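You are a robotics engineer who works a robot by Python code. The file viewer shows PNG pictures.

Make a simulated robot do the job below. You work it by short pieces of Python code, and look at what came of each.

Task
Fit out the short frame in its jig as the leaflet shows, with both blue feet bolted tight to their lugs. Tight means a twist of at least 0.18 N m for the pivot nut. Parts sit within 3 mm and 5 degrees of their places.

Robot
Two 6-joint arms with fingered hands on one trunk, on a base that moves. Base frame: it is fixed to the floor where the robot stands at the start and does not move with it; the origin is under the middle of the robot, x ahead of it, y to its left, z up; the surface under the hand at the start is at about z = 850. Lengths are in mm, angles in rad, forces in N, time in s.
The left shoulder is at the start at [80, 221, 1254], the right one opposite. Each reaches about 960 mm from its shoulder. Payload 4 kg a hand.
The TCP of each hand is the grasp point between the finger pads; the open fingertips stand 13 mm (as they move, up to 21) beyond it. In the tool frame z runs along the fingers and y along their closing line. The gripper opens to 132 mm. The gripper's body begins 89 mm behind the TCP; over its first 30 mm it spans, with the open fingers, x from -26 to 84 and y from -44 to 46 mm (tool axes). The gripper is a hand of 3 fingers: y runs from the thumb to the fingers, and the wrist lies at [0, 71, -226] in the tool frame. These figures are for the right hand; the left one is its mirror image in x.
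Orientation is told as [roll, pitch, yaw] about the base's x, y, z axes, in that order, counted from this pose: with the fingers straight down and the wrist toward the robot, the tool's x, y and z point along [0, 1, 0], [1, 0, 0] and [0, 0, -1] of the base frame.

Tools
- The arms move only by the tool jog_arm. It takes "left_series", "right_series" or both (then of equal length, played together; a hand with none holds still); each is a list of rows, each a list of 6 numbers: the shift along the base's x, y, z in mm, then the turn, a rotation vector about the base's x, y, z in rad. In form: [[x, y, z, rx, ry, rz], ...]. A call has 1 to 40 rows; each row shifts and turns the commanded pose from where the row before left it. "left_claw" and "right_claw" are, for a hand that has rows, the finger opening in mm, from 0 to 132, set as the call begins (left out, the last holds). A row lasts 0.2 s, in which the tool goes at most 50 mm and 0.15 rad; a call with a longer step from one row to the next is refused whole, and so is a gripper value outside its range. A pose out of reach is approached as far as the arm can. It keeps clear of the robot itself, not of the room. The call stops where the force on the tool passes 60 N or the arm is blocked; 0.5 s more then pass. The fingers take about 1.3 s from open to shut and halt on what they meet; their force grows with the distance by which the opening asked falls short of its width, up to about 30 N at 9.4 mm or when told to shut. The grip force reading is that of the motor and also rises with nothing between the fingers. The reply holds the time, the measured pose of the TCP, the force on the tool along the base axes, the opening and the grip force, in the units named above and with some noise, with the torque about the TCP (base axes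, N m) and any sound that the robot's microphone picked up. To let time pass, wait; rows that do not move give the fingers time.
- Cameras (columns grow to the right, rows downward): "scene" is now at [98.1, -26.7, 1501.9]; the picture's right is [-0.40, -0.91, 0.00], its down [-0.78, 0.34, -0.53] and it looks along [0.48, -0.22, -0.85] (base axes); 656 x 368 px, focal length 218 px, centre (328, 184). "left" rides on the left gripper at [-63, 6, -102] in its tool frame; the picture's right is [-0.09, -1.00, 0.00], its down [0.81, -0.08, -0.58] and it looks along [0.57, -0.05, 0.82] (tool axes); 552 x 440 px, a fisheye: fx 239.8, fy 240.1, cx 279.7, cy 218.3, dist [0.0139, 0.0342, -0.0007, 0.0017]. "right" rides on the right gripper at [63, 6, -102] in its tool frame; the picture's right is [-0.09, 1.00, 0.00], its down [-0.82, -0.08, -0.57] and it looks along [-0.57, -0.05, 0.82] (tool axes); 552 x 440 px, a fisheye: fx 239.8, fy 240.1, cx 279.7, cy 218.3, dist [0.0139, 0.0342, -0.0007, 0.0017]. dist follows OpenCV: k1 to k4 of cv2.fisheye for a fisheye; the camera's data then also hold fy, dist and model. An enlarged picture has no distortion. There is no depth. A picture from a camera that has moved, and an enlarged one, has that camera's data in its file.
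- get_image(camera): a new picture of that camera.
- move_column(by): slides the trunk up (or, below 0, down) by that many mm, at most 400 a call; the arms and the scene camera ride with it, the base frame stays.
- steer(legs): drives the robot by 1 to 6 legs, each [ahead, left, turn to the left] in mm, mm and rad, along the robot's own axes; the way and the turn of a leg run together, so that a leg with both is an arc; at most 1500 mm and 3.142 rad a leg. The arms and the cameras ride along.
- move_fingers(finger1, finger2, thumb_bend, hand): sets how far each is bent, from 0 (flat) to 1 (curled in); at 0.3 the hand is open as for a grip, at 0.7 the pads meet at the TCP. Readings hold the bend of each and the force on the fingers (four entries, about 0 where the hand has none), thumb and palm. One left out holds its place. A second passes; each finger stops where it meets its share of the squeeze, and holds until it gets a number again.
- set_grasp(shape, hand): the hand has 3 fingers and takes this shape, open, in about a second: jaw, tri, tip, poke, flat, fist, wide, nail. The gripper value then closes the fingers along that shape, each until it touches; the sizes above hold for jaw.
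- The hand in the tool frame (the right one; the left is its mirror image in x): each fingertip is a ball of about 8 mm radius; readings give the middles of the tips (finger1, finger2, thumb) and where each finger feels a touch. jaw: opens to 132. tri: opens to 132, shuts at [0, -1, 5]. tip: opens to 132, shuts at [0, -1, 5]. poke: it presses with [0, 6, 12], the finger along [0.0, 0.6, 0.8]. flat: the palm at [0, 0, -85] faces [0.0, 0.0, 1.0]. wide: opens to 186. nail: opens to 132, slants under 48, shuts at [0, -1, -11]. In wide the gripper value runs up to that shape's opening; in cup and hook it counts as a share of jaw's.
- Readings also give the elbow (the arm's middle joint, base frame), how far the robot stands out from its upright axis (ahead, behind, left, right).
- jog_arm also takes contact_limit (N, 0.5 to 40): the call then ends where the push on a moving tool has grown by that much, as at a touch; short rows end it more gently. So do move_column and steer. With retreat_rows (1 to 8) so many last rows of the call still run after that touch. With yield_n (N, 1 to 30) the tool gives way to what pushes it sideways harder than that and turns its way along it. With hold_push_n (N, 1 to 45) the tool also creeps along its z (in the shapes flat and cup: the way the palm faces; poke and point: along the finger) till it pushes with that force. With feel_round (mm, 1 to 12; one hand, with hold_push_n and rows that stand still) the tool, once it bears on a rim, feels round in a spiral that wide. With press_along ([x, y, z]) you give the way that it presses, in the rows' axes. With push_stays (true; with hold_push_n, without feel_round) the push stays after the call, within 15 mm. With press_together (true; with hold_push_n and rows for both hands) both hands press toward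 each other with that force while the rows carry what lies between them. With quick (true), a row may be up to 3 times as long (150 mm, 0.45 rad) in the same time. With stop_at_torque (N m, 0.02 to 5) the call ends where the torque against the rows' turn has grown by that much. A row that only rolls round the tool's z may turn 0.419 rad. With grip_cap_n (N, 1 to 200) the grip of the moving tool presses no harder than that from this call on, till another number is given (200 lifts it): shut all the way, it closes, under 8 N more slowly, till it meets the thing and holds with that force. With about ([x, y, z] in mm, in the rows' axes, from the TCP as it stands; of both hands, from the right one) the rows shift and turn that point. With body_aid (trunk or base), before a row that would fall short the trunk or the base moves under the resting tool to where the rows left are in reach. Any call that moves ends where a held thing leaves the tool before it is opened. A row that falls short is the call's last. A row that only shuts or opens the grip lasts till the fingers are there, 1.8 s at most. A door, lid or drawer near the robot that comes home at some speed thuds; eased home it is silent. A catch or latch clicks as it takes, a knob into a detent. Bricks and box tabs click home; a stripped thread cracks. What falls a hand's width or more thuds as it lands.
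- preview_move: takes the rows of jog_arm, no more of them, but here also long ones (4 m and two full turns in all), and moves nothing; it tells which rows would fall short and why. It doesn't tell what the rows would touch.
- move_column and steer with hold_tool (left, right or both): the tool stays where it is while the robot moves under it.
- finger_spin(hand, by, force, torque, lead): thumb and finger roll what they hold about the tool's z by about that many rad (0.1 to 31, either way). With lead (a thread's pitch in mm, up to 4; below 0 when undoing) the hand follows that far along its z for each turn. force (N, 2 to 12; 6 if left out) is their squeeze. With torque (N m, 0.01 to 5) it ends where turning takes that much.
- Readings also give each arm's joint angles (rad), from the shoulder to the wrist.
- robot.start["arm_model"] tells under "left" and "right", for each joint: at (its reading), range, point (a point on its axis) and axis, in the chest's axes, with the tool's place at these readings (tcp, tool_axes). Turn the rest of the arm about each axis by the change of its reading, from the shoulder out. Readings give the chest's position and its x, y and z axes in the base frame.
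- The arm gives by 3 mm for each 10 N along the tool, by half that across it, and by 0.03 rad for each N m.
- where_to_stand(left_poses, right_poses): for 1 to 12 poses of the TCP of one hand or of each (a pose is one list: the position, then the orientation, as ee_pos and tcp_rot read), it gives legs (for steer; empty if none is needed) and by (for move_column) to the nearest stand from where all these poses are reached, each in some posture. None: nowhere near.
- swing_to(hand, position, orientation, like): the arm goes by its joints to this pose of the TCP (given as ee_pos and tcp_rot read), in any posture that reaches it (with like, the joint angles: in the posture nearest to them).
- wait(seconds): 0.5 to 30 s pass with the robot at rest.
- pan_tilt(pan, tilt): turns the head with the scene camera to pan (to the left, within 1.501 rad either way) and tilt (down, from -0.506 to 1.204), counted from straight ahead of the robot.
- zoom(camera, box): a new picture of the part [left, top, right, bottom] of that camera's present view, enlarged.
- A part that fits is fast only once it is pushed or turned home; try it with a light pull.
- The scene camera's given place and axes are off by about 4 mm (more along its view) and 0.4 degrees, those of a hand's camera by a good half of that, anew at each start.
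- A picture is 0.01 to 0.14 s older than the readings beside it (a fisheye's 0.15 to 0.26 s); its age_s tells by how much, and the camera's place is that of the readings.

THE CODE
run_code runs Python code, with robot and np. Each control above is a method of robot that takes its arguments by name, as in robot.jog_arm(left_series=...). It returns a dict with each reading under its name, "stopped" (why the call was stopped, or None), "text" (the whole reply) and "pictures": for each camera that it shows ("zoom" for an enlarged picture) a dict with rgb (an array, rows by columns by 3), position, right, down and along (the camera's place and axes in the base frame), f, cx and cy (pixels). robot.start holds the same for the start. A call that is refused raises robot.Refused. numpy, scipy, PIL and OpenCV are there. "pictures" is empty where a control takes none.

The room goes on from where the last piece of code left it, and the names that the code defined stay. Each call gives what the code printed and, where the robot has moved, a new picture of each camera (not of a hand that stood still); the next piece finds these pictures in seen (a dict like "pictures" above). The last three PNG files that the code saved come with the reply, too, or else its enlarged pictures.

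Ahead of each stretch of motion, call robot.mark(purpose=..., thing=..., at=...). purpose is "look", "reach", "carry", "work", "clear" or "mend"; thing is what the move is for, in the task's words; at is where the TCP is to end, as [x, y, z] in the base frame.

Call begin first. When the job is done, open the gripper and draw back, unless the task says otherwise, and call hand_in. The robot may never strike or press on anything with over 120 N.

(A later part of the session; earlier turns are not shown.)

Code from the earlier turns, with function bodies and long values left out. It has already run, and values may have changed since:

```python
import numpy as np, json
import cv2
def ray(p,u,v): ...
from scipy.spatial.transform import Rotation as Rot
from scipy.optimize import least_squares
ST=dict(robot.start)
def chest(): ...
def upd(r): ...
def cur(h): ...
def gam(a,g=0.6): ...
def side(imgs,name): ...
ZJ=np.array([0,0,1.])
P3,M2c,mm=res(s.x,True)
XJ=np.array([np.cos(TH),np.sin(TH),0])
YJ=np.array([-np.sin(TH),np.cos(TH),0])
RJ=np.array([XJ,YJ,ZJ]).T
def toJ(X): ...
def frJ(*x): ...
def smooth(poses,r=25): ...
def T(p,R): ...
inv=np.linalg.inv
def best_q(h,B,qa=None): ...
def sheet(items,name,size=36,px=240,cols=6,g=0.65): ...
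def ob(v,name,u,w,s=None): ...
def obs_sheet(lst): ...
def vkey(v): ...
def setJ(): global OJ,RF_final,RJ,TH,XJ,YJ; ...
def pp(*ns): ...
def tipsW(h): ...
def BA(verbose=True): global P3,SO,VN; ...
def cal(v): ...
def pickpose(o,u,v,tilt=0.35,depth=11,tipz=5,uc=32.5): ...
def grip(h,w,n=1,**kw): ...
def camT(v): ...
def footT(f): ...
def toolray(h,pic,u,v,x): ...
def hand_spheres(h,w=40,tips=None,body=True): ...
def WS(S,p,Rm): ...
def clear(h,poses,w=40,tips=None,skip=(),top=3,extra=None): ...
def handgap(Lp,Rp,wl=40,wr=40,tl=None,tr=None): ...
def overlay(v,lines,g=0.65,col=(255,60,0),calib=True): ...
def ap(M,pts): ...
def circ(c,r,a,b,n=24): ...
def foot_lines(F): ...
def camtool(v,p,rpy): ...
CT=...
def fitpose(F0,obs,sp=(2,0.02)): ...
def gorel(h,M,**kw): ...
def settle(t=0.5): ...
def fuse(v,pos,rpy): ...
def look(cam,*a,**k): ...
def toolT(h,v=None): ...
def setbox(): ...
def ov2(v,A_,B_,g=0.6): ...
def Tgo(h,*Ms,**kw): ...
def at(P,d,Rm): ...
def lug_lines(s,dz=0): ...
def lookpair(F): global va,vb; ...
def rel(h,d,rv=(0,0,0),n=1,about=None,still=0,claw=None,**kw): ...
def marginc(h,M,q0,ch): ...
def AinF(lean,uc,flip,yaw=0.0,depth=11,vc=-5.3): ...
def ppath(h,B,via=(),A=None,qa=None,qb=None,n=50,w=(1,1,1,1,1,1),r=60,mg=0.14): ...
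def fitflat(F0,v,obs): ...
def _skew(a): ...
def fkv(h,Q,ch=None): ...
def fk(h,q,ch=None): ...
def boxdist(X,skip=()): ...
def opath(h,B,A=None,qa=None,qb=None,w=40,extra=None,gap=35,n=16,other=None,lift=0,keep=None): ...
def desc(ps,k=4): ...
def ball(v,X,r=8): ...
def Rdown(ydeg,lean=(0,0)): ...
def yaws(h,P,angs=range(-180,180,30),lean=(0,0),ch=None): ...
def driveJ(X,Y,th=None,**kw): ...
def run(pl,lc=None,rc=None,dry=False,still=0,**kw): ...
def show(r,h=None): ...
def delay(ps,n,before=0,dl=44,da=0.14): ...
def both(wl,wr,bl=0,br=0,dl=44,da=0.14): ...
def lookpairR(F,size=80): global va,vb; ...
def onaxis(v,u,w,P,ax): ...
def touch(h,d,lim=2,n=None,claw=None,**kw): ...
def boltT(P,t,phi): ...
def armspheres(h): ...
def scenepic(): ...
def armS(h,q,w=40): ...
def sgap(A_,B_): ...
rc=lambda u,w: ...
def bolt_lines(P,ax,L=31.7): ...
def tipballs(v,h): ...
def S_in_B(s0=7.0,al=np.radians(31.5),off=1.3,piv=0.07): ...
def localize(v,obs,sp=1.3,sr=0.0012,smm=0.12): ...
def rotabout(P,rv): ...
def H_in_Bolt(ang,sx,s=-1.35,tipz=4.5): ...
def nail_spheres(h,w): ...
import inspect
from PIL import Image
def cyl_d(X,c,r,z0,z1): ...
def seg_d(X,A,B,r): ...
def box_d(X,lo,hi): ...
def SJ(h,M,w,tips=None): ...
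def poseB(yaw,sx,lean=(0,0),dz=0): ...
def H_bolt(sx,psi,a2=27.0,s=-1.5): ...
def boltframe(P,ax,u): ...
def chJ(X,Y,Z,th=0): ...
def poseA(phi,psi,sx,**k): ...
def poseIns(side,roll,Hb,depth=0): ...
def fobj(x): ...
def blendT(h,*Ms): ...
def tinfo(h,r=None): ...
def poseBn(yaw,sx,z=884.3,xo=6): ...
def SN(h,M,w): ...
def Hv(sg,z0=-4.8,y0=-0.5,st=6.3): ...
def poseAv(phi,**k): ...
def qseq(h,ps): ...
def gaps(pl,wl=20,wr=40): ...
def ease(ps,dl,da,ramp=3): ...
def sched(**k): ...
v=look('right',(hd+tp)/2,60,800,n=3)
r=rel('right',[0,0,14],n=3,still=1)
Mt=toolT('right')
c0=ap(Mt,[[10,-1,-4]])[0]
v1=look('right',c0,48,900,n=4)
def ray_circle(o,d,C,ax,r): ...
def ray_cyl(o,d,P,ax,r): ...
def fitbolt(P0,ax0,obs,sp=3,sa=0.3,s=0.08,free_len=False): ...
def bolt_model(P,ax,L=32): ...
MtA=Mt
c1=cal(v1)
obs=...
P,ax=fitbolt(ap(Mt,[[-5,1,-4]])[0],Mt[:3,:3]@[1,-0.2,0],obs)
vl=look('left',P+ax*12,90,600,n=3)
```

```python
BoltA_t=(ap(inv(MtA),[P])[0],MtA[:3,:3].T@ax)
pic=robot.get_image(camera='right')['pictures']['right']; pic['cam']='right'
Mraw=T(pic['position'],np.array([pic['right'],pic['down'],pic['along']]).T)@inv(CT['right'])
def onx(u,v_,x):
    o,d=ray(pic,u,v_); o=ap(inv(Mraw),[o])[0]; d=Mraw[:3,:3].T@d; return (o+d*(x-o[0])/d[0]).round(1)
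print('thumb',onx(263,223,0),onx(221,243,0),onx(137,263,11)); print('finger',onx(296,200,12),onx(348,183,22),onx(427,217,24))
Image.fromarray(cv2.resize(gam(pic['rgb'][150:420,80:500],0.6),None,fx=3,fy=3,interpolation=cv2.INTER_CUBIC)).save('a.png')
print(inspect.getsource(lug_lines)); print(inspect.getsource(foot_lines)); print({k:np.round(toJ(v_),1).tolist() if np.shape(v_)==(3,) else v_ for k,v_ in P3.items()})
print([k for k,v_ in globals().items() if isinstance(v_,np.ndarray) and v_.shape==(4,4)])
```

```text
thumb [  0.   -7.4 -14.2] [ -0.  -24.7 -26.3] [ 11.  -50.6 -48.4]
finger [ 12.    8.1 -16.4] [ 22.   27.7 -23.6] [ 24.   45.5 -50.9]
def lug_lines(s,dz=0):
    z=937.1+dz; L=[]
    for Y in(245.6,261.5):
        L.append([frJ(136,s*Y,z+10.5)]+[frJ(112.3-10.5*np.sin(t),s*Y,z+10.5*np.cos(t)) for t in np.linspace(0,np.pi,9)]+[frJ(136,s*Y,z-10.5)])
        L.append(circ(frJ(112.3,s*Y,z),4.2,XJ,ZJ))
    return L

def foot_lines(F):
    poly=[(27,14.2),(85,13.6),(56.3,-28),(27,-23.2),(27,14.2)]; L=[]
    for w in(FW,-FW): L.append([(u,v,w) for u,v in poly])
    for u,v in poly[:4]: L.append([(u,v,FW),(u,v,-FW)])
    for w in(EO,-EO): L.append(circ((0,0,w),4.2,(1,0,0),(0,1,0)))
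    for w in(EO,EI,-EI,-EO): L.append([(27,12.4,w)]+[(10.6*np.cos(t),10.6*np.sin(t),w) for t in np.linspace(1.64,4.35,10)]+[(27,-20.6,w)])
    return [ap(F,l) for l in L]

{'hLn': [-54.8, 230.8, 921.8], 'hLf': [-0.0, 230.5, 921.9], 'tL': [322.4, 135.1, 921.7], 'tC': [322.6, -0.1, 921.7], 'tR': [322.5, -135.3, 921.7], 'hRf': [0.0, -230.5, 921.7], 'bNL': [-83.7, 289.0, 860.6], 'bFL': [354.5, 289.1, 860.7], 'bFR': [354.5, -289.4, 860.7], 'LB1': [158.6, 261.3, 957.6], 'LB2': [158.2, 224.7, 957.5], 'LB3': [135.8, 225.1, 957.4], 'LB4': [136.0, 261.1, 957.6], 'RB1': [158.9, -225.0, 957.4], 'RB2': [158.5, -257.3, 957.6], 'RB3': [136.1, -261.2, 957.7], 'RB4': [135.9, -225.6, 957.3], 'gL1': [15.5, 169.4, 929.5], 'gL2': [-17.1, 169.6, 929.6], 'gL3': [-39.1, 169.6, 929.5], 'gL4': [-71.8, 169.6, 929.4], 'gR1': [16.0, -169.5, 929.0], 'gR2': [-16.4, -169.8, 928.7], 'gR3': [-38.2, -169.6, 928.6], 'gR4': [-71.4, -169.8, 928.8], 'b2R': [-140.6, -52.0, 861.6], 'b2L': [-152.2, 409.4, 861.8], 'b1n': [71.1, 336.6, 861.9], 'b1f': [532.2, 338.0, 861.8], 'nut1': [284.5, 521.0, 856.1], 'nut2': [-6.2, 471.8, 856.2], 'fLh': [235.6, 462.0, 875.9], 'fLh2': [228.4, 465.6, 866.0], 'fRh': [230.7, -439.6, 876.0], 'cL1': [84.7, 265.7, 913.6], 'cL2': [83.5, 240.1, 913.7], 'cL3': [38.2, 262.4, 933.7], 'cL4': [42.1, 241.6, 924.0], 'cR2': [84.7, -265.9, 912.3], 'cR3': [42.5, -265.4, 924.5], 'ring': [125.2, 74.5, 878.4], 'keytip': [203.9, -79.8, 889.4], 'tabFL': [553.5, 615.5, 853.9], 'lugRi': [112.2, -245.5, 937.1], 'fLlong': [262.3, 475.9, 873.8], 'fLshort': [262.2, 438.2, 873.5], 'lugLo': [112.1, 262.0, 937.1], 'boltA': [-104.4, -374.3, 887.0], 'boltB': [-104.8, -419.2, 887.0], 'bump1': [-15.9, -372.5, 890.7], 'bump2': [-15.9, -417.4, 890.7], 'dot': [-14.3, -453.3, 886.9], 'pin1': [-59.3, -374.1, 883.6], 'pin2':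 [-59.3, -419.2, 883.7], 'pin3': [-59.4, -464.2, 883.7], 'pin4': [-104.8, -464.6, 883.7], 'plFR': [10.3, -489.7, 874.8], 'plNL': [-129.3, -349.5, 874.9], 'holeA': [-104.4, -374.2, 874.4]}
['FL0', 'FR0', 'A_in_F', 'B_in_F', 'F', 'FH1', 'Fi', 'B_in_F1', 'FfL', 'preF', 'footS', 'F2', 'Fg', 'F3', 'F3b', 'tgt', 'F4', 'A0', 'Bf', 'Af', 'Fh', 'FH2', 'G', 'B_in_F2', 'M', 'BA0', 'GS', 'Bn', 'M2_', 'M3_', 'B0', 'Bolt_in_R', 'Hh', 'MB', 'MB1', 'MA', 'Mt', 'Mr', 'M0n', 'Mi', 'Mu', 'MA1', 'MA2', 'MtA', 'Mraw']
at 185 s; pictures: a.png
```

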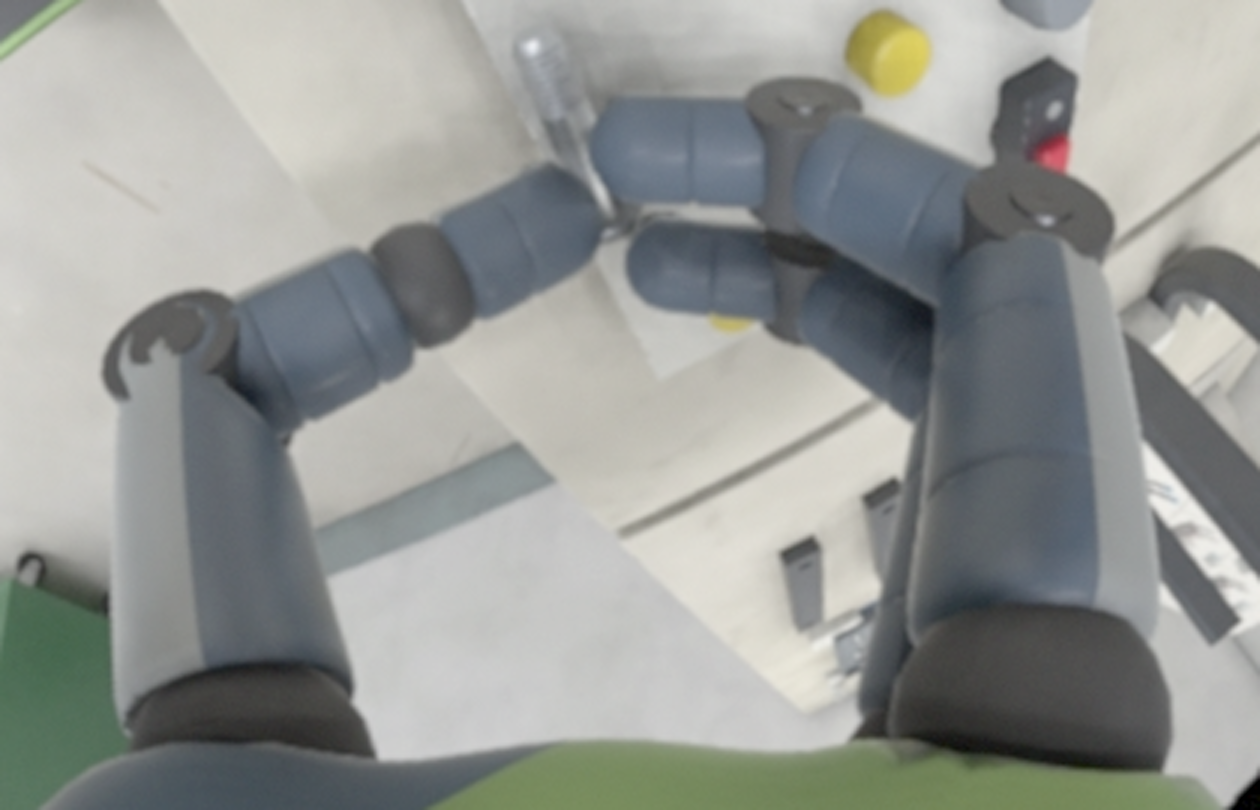

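```python
def nail_spheres(h,w,tips=None):
    a=w/2+8; S=[]
    for k,(x,sg) in enumerate(((12,1),(-12,1),(0,-1))):
        if k<2: P=[np.array([x,a,-11.]),np.array([x,a+20.5,-23.5]),np.array([x,a*0.75+40,-51.]),np.array([x,32,-92.])]; rr=((8,9.5),(10,11),(12,13))
        else: P=[np.array([0,-a,-12.]),np.array([0,-a-16.5,-26.5]),np.array([0,-a*0.8-43.5,-48.]),np.array([0,-34,-92.])]; rr=((8.7,9.3),(9.5,11),(12,13))
        for (A_,B_,(r0,r1),n) in((P[0],P[1],rr[0],5),(P[1],P[2],rr[1],5),(P[2],P[3],rr[2],4)):
            for s in np.linspace(0,1,n,endpoint=False): S.append(np.r_[A_+(B_-A_)*s,r0+(r1-r0)*s])
    return np.vstack([S,hand_spheres(h,w)[42:]])
def Hb_from(Pt,axt,ref=(0,1,0)):
    u=np.array(ref,float); u=u-axt*(u@axt); u/=np.linalg.norm(u); return inv(T(Pt,np.array([u,np.cross(axt,u),axt]).T))
HbA=Hb_from(*BoltA_t)
def foot_d(X,sg):
    """distance to the seated foot (ears and body), lug, block, tube"""
    Y=X[:,1]*sg; yo=266.5 if sg>0 else 267.3; yi=241
    dY=np.maximum(0,np.maximum(Y-yo,yi-Y))
    de=np.hypot(X[:,0]-112.3,X[:,2]-937.1)-10.6
    db=np.hypot(np.maximum(0,np.maximum(27-X[:,0],X[:,0]-112.3)),np.maximum(0,np.maximum(X[:,2]-np.interp(X[:,0],[85,112],[951.3,947.7]),np.interp(X[:,0],[56,85,112],[909,914,926.5])-X[:,2])))
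    d=np.hypot(np.maximum(0,np.minimum(de,db)),dY)
    Xm=X*[1,sg,1]
    return np.minimum.reduce([d,box_d(Xm,[136,225,922],[159,261.3,957.8]),box_d(Xm,[112,245.6,926.6],[136,261.3,947.6]),box_d(Xm,[-110,222.6,888],[320,238.6,922]),box_d(Xm,[38,241,860],[85,266,914])])
for tau in(10,15,20,25,30,40):
    s='tau %d'%tau
    for dep in(0,6,8.5):
        M=poseIns('R',tau,HbA,dep); X,r_=SN('right',M,0); d=foot_d(X,-1)-r_
        s+=' | d%.0f finger %.1f thumb %.1f body %.0f'%(dep,d[:14].min(),d[28:42].min(),d[42:].min())
    print(s,marginc('right',M,[-0.29,0.14,0,1.39,0,-1.45,0.29],chest()))
```

```text
tau 10 | d0 finger 9.5 thumb 11.0 body 60 | d6 finger 3.6 thumb 5.6 body 59 | d8 finger 1.3 thumb 3.4 body 58 (0.2, [-0.2, 0.6, 0.0, 0.73, 0.23, -1.81, 0.44])
tau 15 | d0 finger 9.5 thumb 9.3 body 56 | d6 finger 3.6 thumb 4.1 body 55 | d8 finger 1.3 thumb 2.1 body 55 (0.22, [-0.21, 0.51, 0.0, 0.89, 0.22, -1.79, 0.45])
tau 20 | d0 finger 9.5 thumb 6.0 body 52 | d6 finger 3.6 thumb 1.8 body 51 | d8 finger 1.3 thumb 0.1 body 51 (0.26, [-0.22, 0.43, 0.0, 1.02, 0.2, -1.75, 0.45])
tau 25 | d0 finger 9.5 thumb 3.3 body 47 | d6 finger 3.6 thumb -2.0 body 46 | d8 finger 1.3 thumb -3.9 body 46 (0.31, [-0.22, 0.36, 0.0, 1.11, 0.18, -1.69, 0.45])
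tau 30 | d0 finger 9.5 thumb 2.1 body 42 | d6 finger 3.6 thumb -3.9 body 40 | d8 finger 1.3 thumb -6.4 body 40 (0.38, [-0.23, 0.3, 0.0, 1.19, 0.16, -1.63, 0.45])
tau 40 | d0 finger 9.5 thumb 2.1 body 29 | d6 finger 3.6 thumb -3.9 body 28 | d8 finger 1.3 thumb -6.4 body 27 (0.54, [-0.25, 0.2, 0.0, 1.31, 0.12, -1.46, 0.45])
at 185 s; pictures: none, as the robot has not moved
```

```python
TAU=13
Mpre=poseIns('R',TAU,HbA,-7); Mc=toolT('right'); print(toJ(Mpre[:3,3]))
Rmid=Rot.from_matrix(Mc[:3,:3])
from scipy.spatial.transform import Slerp
sl=Slerp([0,1],Rot.from_matrix([Mc[:3,:3],Mpre[:3,:3]]))
way=blendT('right',T(frJ([-105,-400,930]),sl(0.1).as_matrix()),T(frJ([20,-355,958]),sl(0.65).as_matrix()),T(frJ(toJ(Mpre[:3,3])+[-6,-18,4]),Mpre[:3,:3]),Mpre)
wr=ease(smooth([cur('right')]+way,25),34,0.1)
print(min((foot_d(SN('right',T(*p_),0)[0],-1)-SN('right',T(*p_),0)[1]).min() for p_ in wr))
r=run({'right':wr},still=1); tinfo('right',r)
Mt=toolT('right'); Pb=ap(Mt,[BoltA_t[0]])[0]; ab=Mt[:3,:3]@BoltA_t[1]; print('tip J',toJ(Pb+32*ab).round(2),'ax',(RJ.T@ab).round(3))
v=look('right',frJ([118,-262,942]),75,1000,n=4)
def ear_lines(sg,yo,X=112.3,z=937.1):
    return [circ(frJ([X,sg*y,z]),r_,XJ,ZJ,36) for y in(yo,yo-3.4,yo-22.6,yo-26) for r_ in(10.6,)]+[circ(frJ([X,sg*y,z]),4.2,XJ,ZJ) for y in(yo,yo-26)]
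def block_lines(sg): return [[frJ([x,sg*y,957.7]) for x,y in((136,225.2),(158.7,225.2),(158.7,261.3),(136,261.3),(136,225.2))]]
Image.fromarray(overlay(v,bolt_model(Pb,ab)[-2:]+ear_lines(-1,267.3)+block_lines(-1)+lug_lines(-1)[0::2])).save('a.png')
Image.fromarray(gam(v['rgb'],0.6)).save('b.png')
```

```text
[ 114.5  -301.61  933.52]
15.604205944877233
 right: 12 rows, ik err 0.0365, margins [1.69 0.24 0.82 2.65 0.   2.58], end q [-0.18  0.53  0.    0.85  0.21 -1.81  0.42], elbow zmin 1197
['right hand would fall short: row 5, 6 (row 5: joint 5 at its end (1 is at the shoulder); short by 21.0 mm and 0.017 rad; another posture of the arm reaches the last pose; with body_aid the robot looks for a place from which the rows are in reach)']
Traceback (most recent call last):
  File "code146", line 10, in <module>
    r=run({'right':wr},still=1); tinfo('right',r)
  File "code69", line 10, in run
    if bad: raise RuntimeError('move not run')
            ^^^^^^^^^^^^^^^^^^^^^^^^^^^^^^^^^^
RuntimeError: move not run
at 185 s; pictures: scene
```

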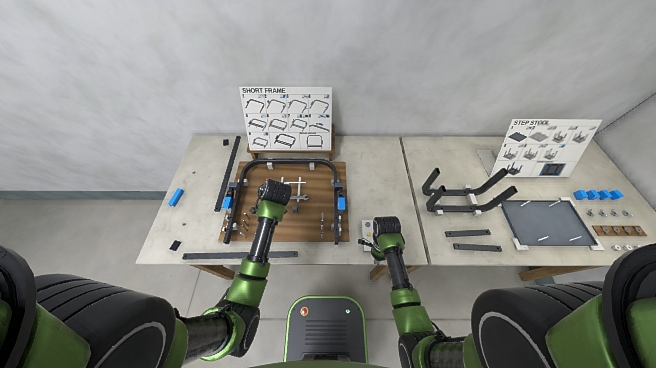

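```python
def leanY(R_,deg): return Rot.from_rotvec(-YJ*np.radians(deg)).as_matrix()@R_
way=blendT('right',T(frJ([-105,-400,925]),leanY(sl(0.1).as_matrix(),3)),T(frJ([20,-355,942]),leanY(sl(0.65).as_matrix(),9)),T(frJ(toJ(Mpre[:3,3])+[-6,-18,2]),leanY(Mpre[:3,:3],1)),Mpre)
wr=ease(smooth([cur('right')]+way,25),34,0.1)
print(min((foot_d(SN('right',T(*p_),0)[0],-1)-SN('right',T(*p_),0)[1]).min() for p_ in wr))
r=run({'right':wr},still=1); tinfo('right',r)
Mt=toolT('right'); Pb=ap(Mt,[BoltA_t[0]])[0]; ab=Mt[:3,:3]@BoltA_t[1]; print('tip J',toJ(Pb+32*ab).round(2),'ax',(RJ.T@ab).round(3))
v=look('right',frJ([118,-262,942]),75,1000,n=4)
def ear_lines(sg,yo,X=112.3,z=937.1):
    return [circ(frJ([X,sg*y,z]),r_,XJ,ZJ,36) for y in(yo,yo-3.4,yo-22.6,yo-26) for r_ in(10.6,)]+[circ(frJ([X,sg*y,z]),4.2,XJ,ZJ) for y in(yo,yo-26)]
def block_lines(sg): return [[frJ([x,sg*y,957.7]) for x,y in((136,225.2),(158.7,225.2),(158.7,261.3),(136,261.3),(136,225.2))]]
Image.fromarray(overlay(v,bolt_model(Pb,ab)[-2:]+ear_lines(-1,267.3)+block_lines(-1)+lug_lines(-1)[0::2])).save('a.png')
Image.fromarray(gam(v['rgb'],0.6)).save('b.png')
```

```text
15.604205944877233
 right: 12 rows, ik err 0.0000, margins [1.69 0.24 0.81 2.65 0.1  2.58], end q [-0.18  0.53  0.    0.85  0.21 -1.81  0.42], elbow zmin 1197
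t=187.4 stop=None
 right J[115.8, -300.1, 933.3] F(J)[0.6, -0.5, -0.3] T(J)[-0.01, -0.01, 0.01] w 0.6 gf 8.0 q [-0.18, 0.51, 0.89, 0.21, -1.82, 0.42]
  right J [ 115.8 -300.1  933.3]  miss(J) [1.1 1.4 0.1] rot miss [-4. -3. -3.]
  tipsJ [[122.6, -289.2, 946.4], [119.6, -313.3, 946.4], [104.7, -297.8, 943.0]] TCP [ 115.5 -300.1  933.4]
   ['right_touch: [[7.2, 0.8, -4.7], [-6.7, 5.2, -2.6], [-3.2, -5.6, -3.5]]'] tips [[12.6, 7.0, -11.5], [-11.5, 9.9, -11.4], [-0.1, -8.6, -11.8]] F [0.6, 5.7, 0.0, 0.1, 7.0, 0.0]
tip J [ 113.37 -272.53  936.91] ax [ 0.  1. -0.]
at 187 s; pictures: scene, right, a.png, b.png
```

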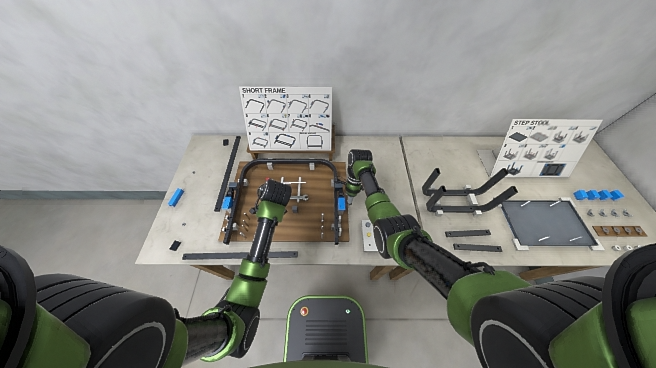

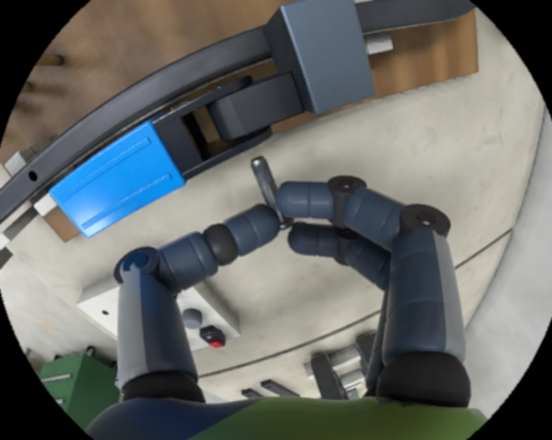

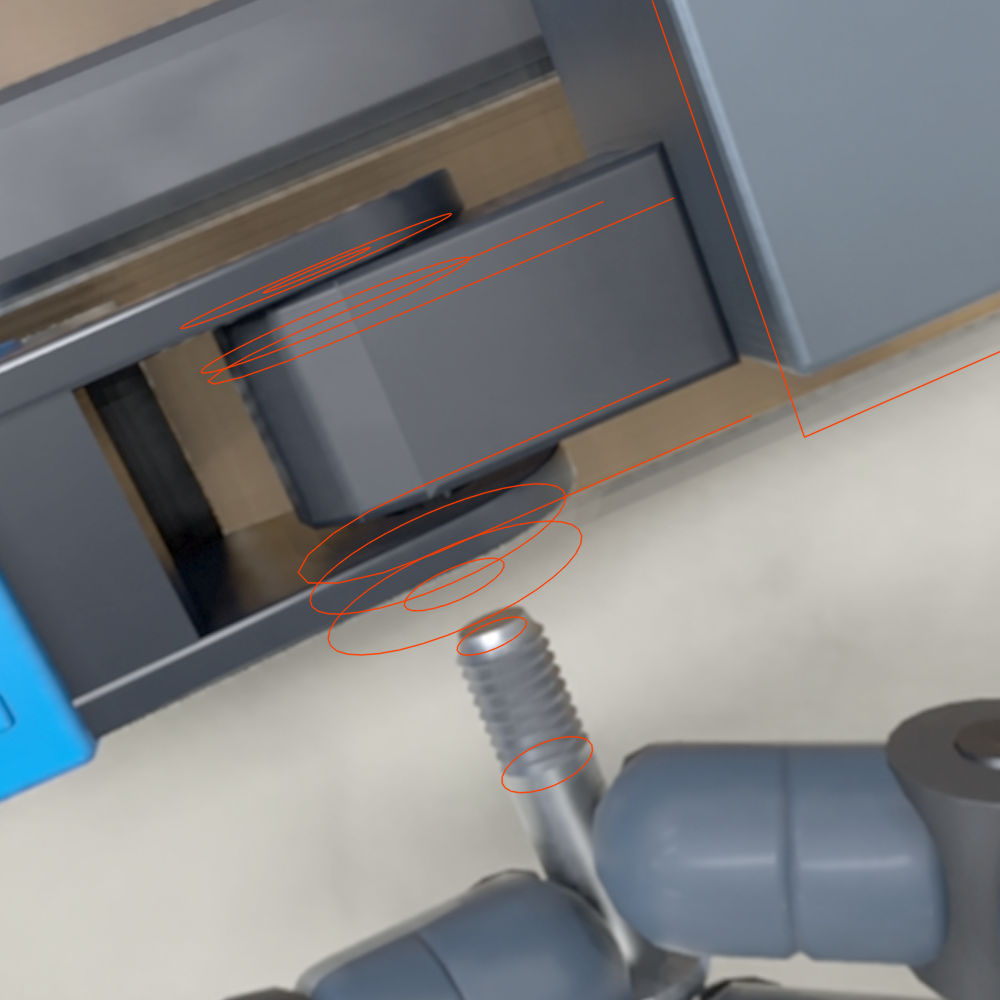

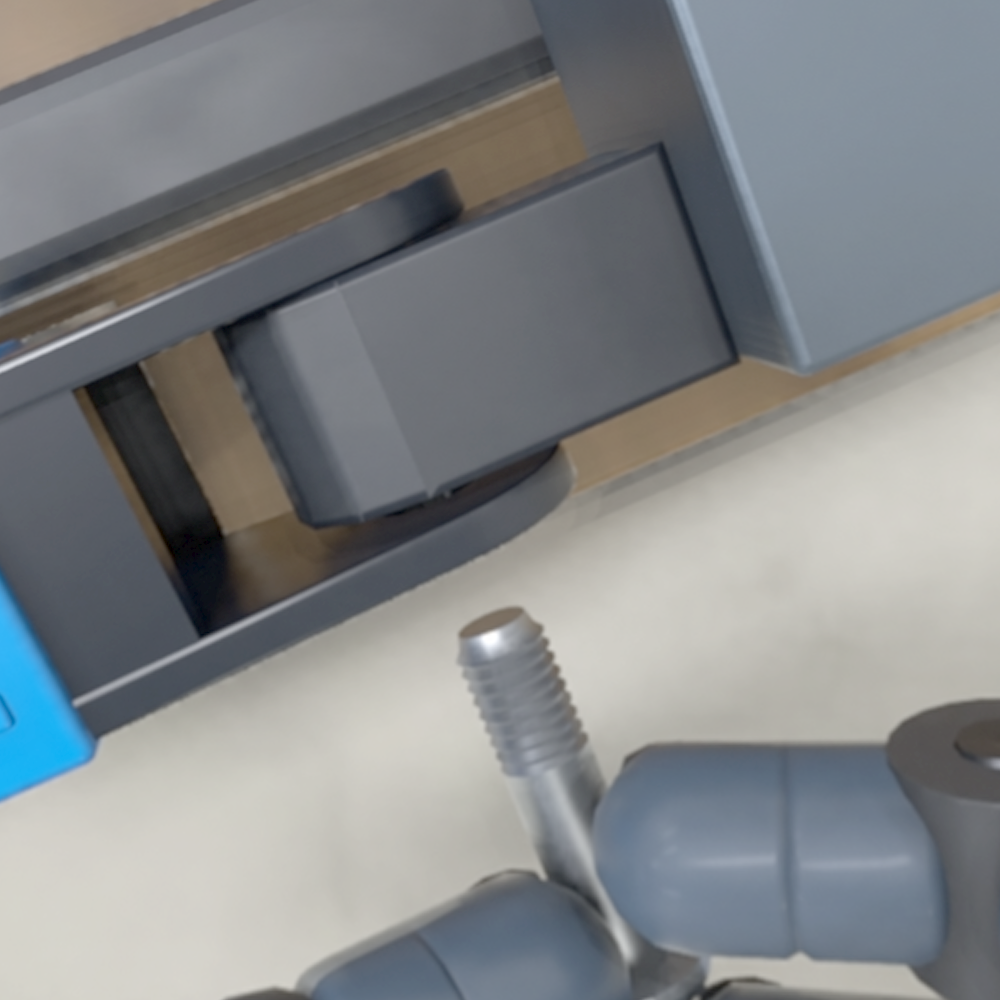

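```python
vR1=v
def jig_lines():
    L=block_lines(1)+block_lines(-1)+[[frJ([x,s_*y,922]) for x in(-105,280)] for s_ in(1,-1) for y in(222.6,238.6)]
    L+=[circ(frJ([x,s_*230.6,922]),3.15,XJ,YJ) for s_ in(1,-1) for x in(0,-55)]+[circ(P3[k],3,XJ,YJ) for k in P3 if k[0]=='g']
    L+=[[frJ([x,y,861]) for x,y in((-83.7,289),(354.5,289),(354.5,-289.4),(-83.7,-289.4),(-83.7,289))]]
    return L
vs=look('scene',frJ([60,-250,930]),300,700,n=3); vl=look('left',frJ([70,-240,935]),220,700,n=3); vr=look('right',frJ([60,-240,935]),260,900,n=3)
side([overlay(vs,jig_lines()),overlay(vl,jig_lines()+ear_lines(-1,267.3))],'a.png'); Image.fromarray(overlay(vr,jig_lines())).save('b.png')
print(ST['chest position'],ST['chest axes'],ST['robot x, y, heading'])
```

```text
[-60.0, -357.1, 1574.7] [[0.99, -0.1412, -0.0025], [0.1412, 0.99, -0.0003], [0.0025, 0.0, 1.0]] [-68.0, -355.3, -0.139]
at 187 s; pictures: a.png, b.png
```

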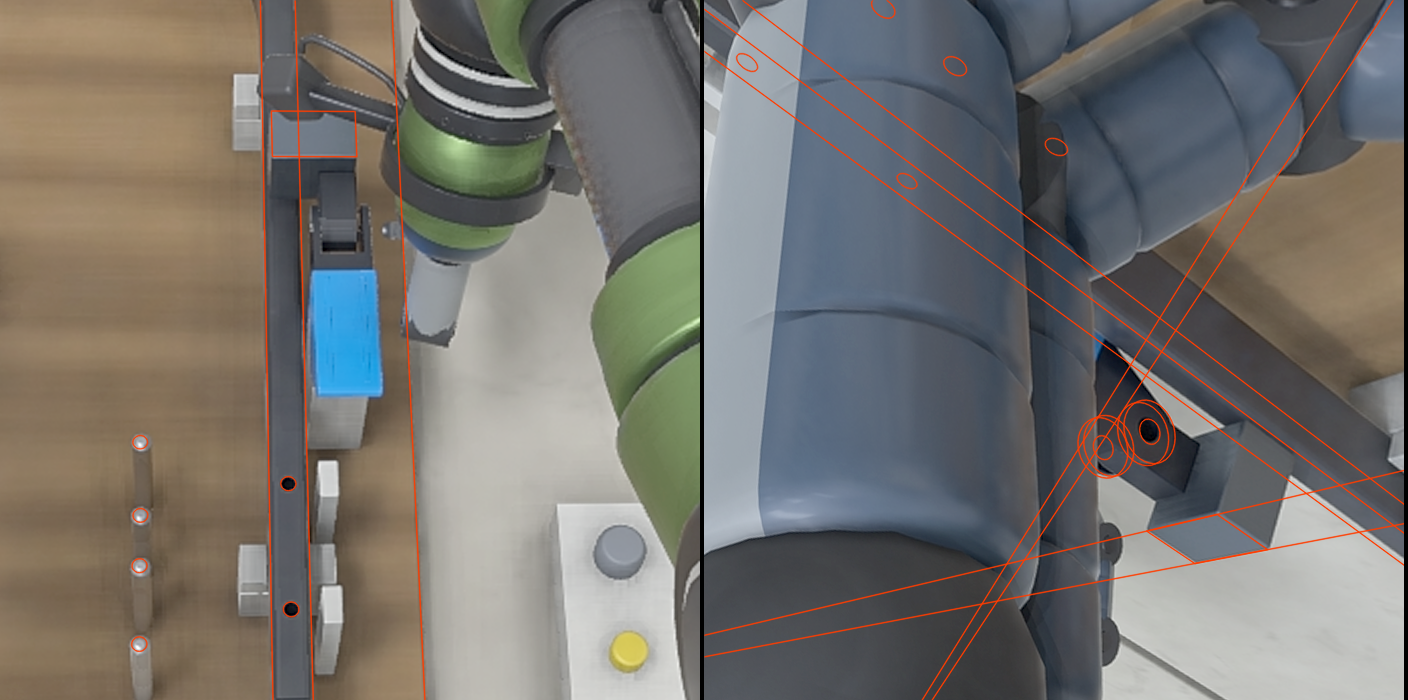

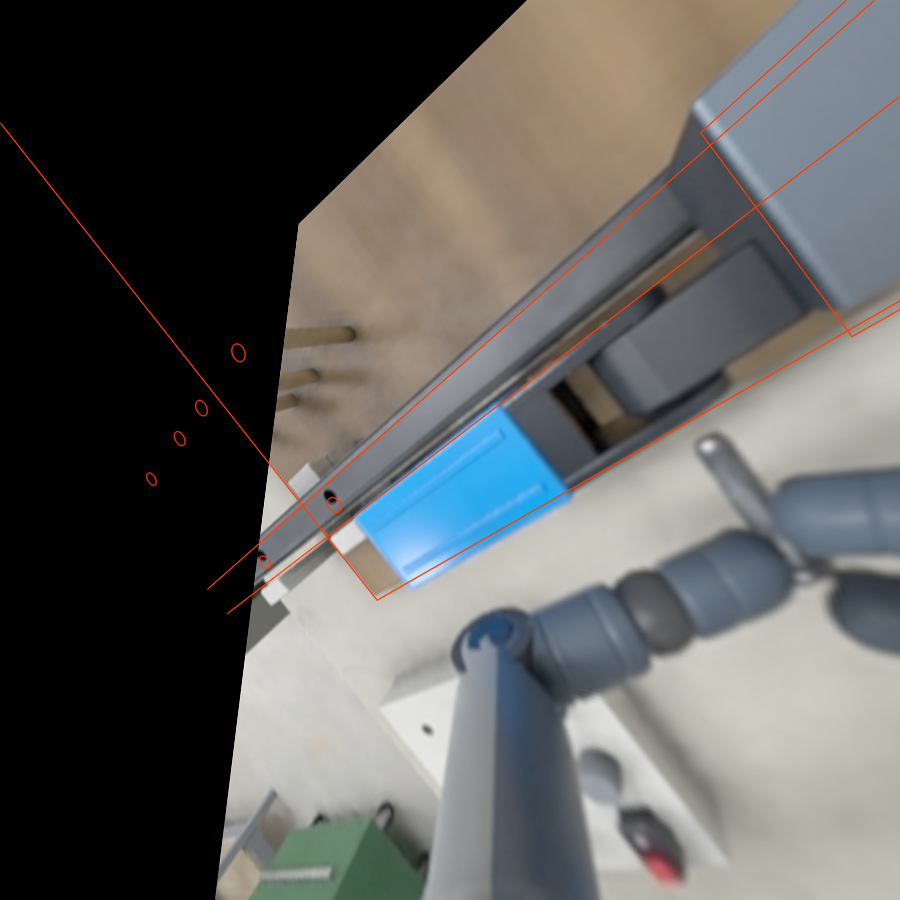

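```python
r=robot.wait(seconds=0.5); upd(r); tinfo('right',r)
Mt=toolT('right'); Pb=ap(Mt,[BoltA_t[0]])[0]; ab=Mt[:3,:3]@BoltA_t[1]; print('tip J',toJ(Pb+32*ab).round(2),'ax',(RJ.T@ab).round(3))
v=look('right',frJ([120,-262,942]),85,1100,n=4)
Image.fromarray(overlay(v,bolt_model(Pb,ab)[-2:]+ear_lines(-1,267.3)+block_lines(-1)+lug_lines(-1)[0::2])).save('a.png')
vs=look('scene',frJ([112,-265,937]),70,700,n=4)
Image.fromarray(overlay(vs,bolt_model(Pb,ab)[-2:]+ear_lines(-1,267.3)[:1]+ear_lines(-1,267.3)[4:5]+block_lines(-1))).save('b.png')
```

```text
tipsJ [[122.7, -289.3, 946.5], [119.8, -313.4, 946.4], [104.9, -297.9, 943.0]] TCP [ 115.7 -300.2  933.4]
   ['right_touch: [[6.7, 0.8, -3.6], [-6.7, 4.3, -2.9], [-2.7, -5.2, -4.2]]'] tips [[12.6, 7.0, -11.5], [-11.5, 9.9, -11.4], [-0.1, -8.6, -11.8]] F [0.6, 5.8, 0.0, 0.0, 6.9, 0.0]
tip J [ 113.49 -272.58  937.03] ax [0. 1. 0.]
at 188 s; pictures: scene, a.png, b.png
```

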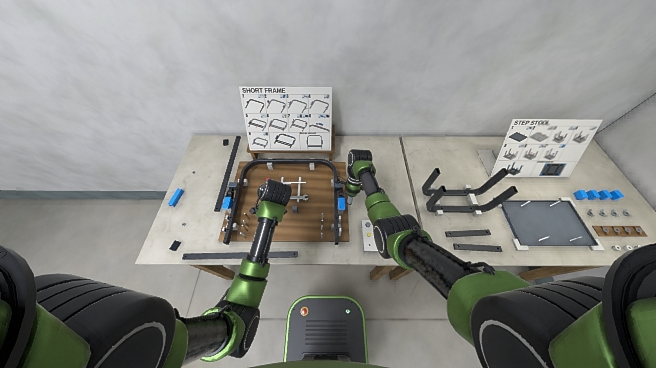

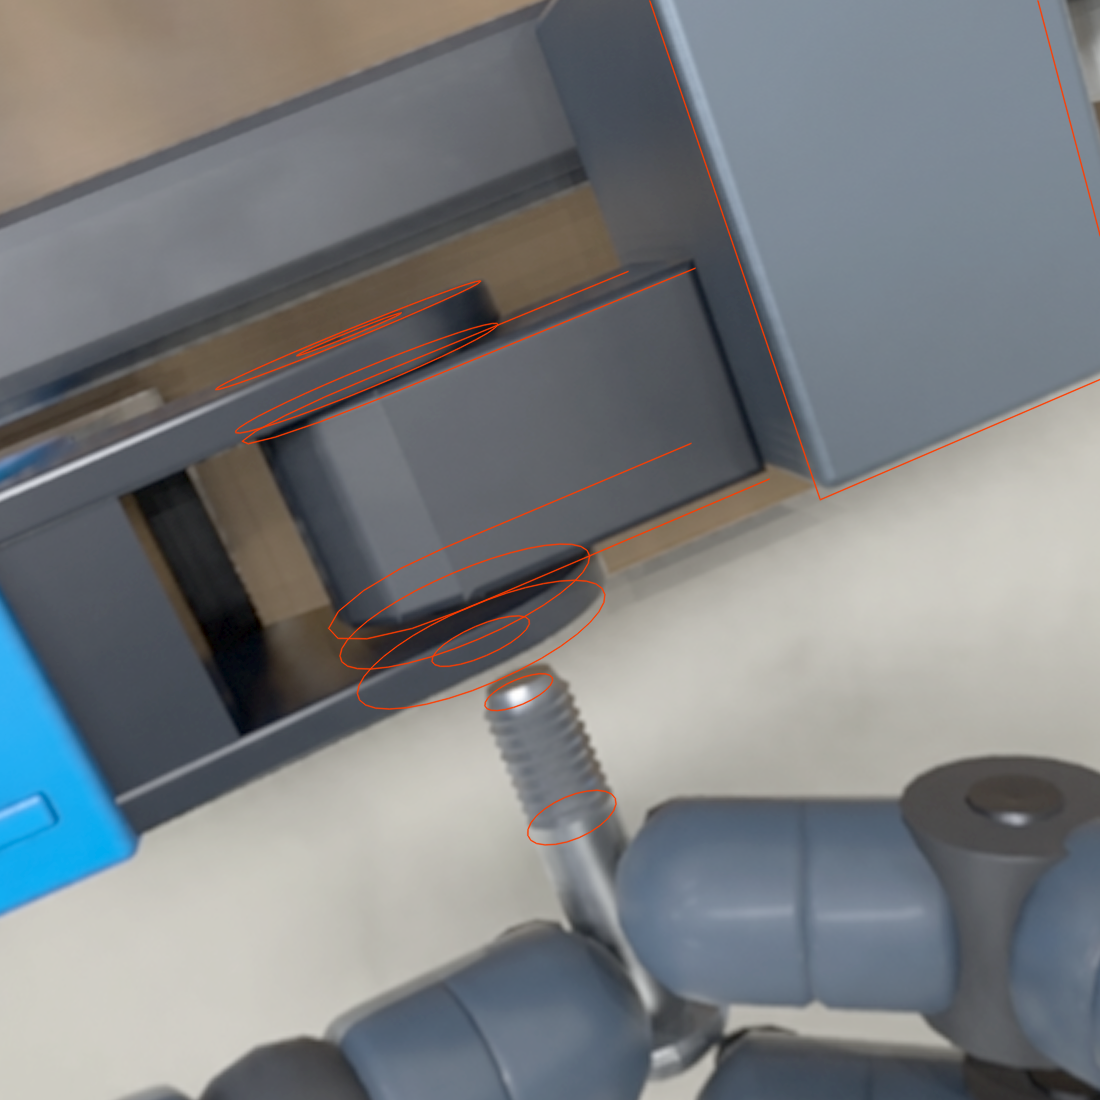

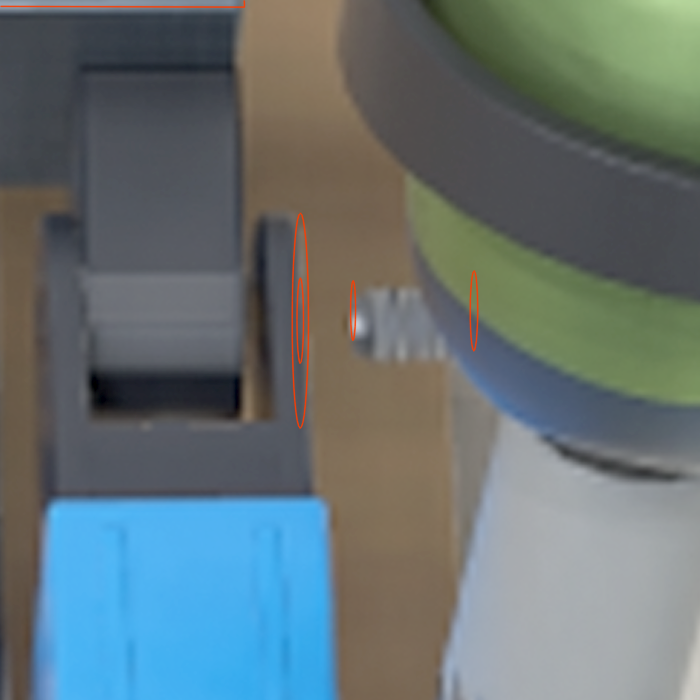

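```python
Mt=toolT('right'); c0=ap(Mt,[[10,-1,-4]])[0]
v1=look('right',c0,48,900,n=4)
Image.fromarray(overlay(v1,bolt_model(ap(Mt,[BoltA_t[0]])[0],Mt[:3,:3]@BoltA_t[1]))).save('a.png')
Image.fromarray(gam(v1['rgb'],0.6)).save('b.png')
```

```text
at 188 s; pictures: a.png, b.png
```

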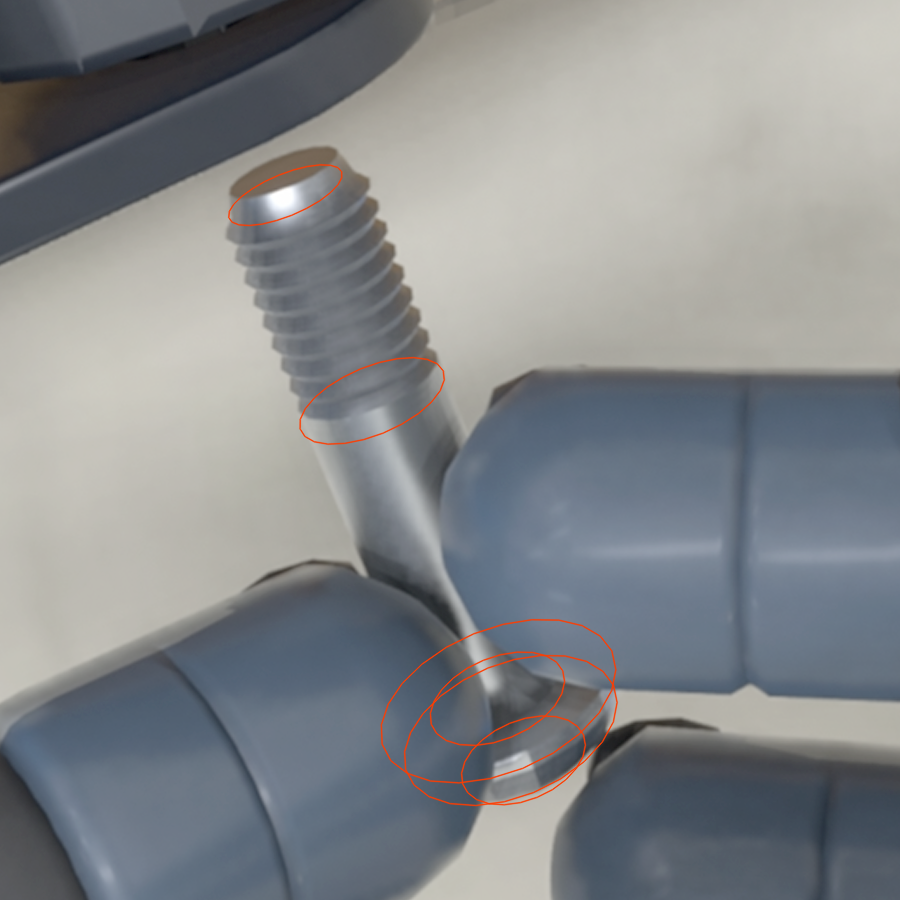

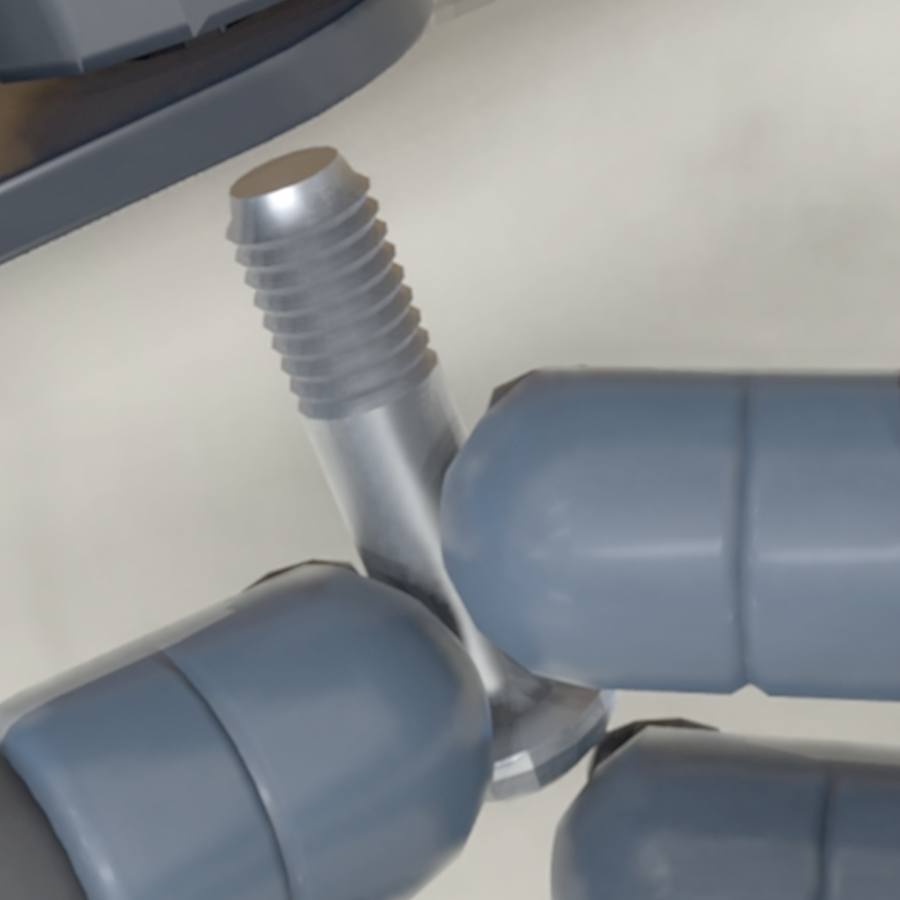

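```python
c1=cal(v1)
obs=[(c1,'c',32,2.95,[(230,190),(248,172),(285,154),(320,147),(337,152),(328,168),(295,185),(260,197),(238,198)]),
     (c1,'c',20,3.95,[(312,419),(345,417),(385,403),(425,378)],0.15),
     (c1,'s',0,3.95,[(315,445),(355,542),(445,385),(466,432)]),
     (c1,'c',0,6.9,[(495,763),(530,752),(570,728),(597,703)]),
     (c1,'c',0,3.95,[(495,718),(525,700),(545,678)],0.2),
     (c1,'c',-2.2,6.3,[(497,800),(540,788),(590,750)],0.2)]
P,ax=fitbolt(ap(Mt,[BoltA_t[0]])[0],Mt[:3,:3]@BoltA_t[1],obs)
print('in tool: head',ap(inv(Mt),[P]).round(2),'ax',(Mt[:3,:3].T@ax).round(3),'tip',ap(inv(Mt),[P+ax*32]).round(2))
print('J head',toJ(P).round(2),'tip',toJ(P+32*ax).round(2),(RJ.T@ax).round(3))
# camera against lug and block, same standstill
ob_=[(frJ([136,-261.3,947.6]),766,469),(frJ([136,-245.6,947.6]),692,262),(frJ([135.7,-261.3,957.7]),826,488),(frJ([136,-225.2,922]),537,28)]
cv_,sh=localize(v,ob_[:3])
Image.fromarray(overlay(v1,bolt_model(P,ax))).save('a.png')
```

```text
res/sig [ 0.9 -0.4 -0.9  0.1  1.1 -0.9 -0.3 -0.4  0.6  0.6  0.6  0.8  0.8 -2.5 -2.1 -3.  -1.2  0.3 -1.1 -1.1 -1.6  3.7  4.3  4.1 -1.8 -2.4 -1.3] 
 sd [0.09 0.12 0.15 0.01 0.01]
in tool: head [[-4.49 -0.49 -3.78]] ax [ 0.97 -0.24  0.05] tip [[26.54 -8.12 -2.13]]
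J head [ 113.28 -304.32  936.87] tip [ 113.82 -272.43  934.38] [ 0.02  1.   -0.08]
 camera shift(J) [-0.26 -0.58 -0.19] res [ 0.26 -0.05  0.29 -0.23 -0.56  0.29]
at 188 s; pictures: a.png
```

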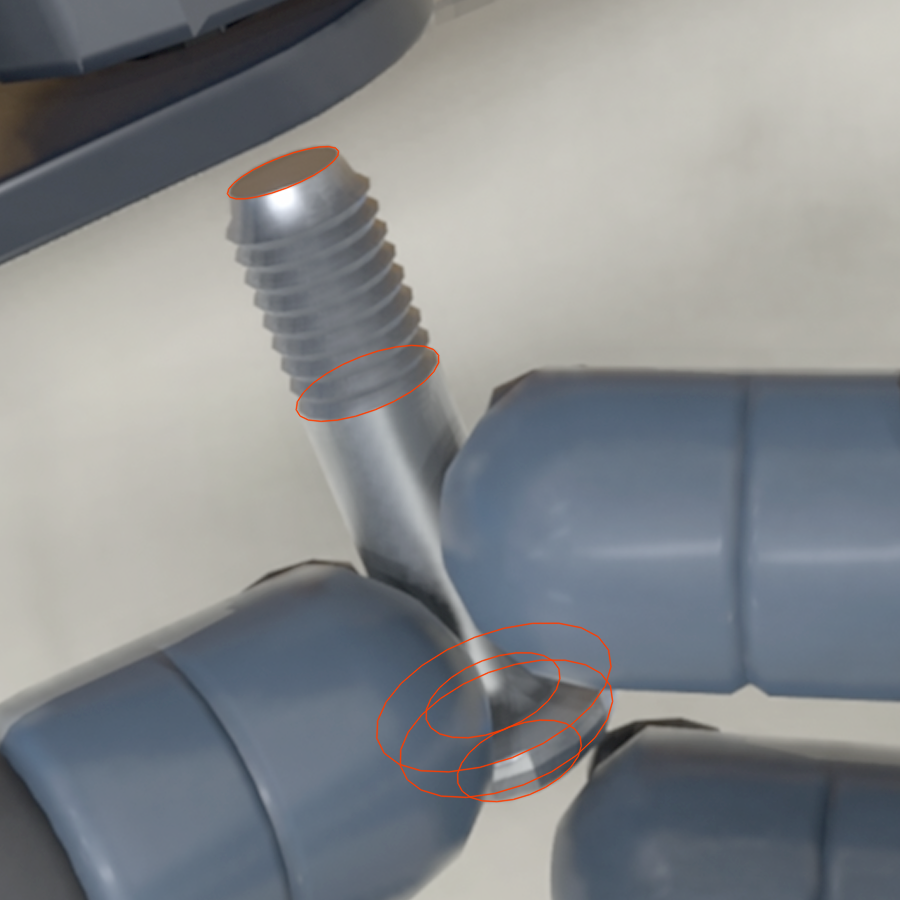

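```python
BoltA_t=(ap(inv(Mt),[P])[0],Mt[:3,:3].T@ax)
robot.mark(purpose='work',thing='bolt through right foot and lug',at=frJ([114,-285,936]).round().tolist())
r=rel('right',[-1.25,3.0,2.5],[0.08,0,0.02],n=2,about=P+32*ax,still=3); tinfo('right',r)
def checkR():
    global Mt,Pb,ab,v,vs
    Mt=toolT('right'); Pb=ap(Mt,[BoltA_t[0]])[0]; ab=Mt[:3,:3]@BoltA_t[1]; print('tip J',toJ(Pb+32*ab).round(2),'ax',(RJ.T@ab).round(3))
    v=look('right',frJ([118,-272,942]),70,1000,n=4)
    vs=look('scene',frJ([112,-265,937]),60,600,n=6)
    side([overlay(v,bolt_model(Pb,ab)+ear_lines(-1,267.3)+block_lines(-1)+lug_lines(-1)[0::2]),overlay(vs,bolt_model(Pb,ab)[-2:]+ear_lines(-1,267.3)[:1]+ear_lines(-1,267.3)[4:5]+block_lines(-1))],'a.png')
checkR()
```

```text
t=188.9 stop=None
 right J[114.5, -297.5, 933.1] F(J)[-0.0, 0.3, 0.0] T(J)[-0.01, -0.01, -0.02] w 0.6 gf 7.8 q [-0.15, 0.5, 0.9, 0.27, -1.83, 0.36]
  J [ 114.5 -297.5  933.1] F(J) [-0.   0.3  0. ]
  tipsJ [[121.2, -287.3, 947.2], [118.8, -311.4, 945.2], [103.6, -296.0, 943.1]] TCP [ 114.3 -297.3  933.3]
   ['right_touch: [[7.1, 1.7, -3.7], [-7.3, 5.1, -3.2], [-2.8, -5.3, -4.2]]'] tips [[12.6, 7.0, -11.5], [-11.5, 9.9, -11.4], [-0.1, -8.6, -11.8]] F [0.6, 5.9, 0.0, 0.0, 7.1, 0.0]
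tip J [ 111.94 -269.74  936.49] ax [-0.  1.  0.]
at 189 s; pictures: scene, right, a.png
```

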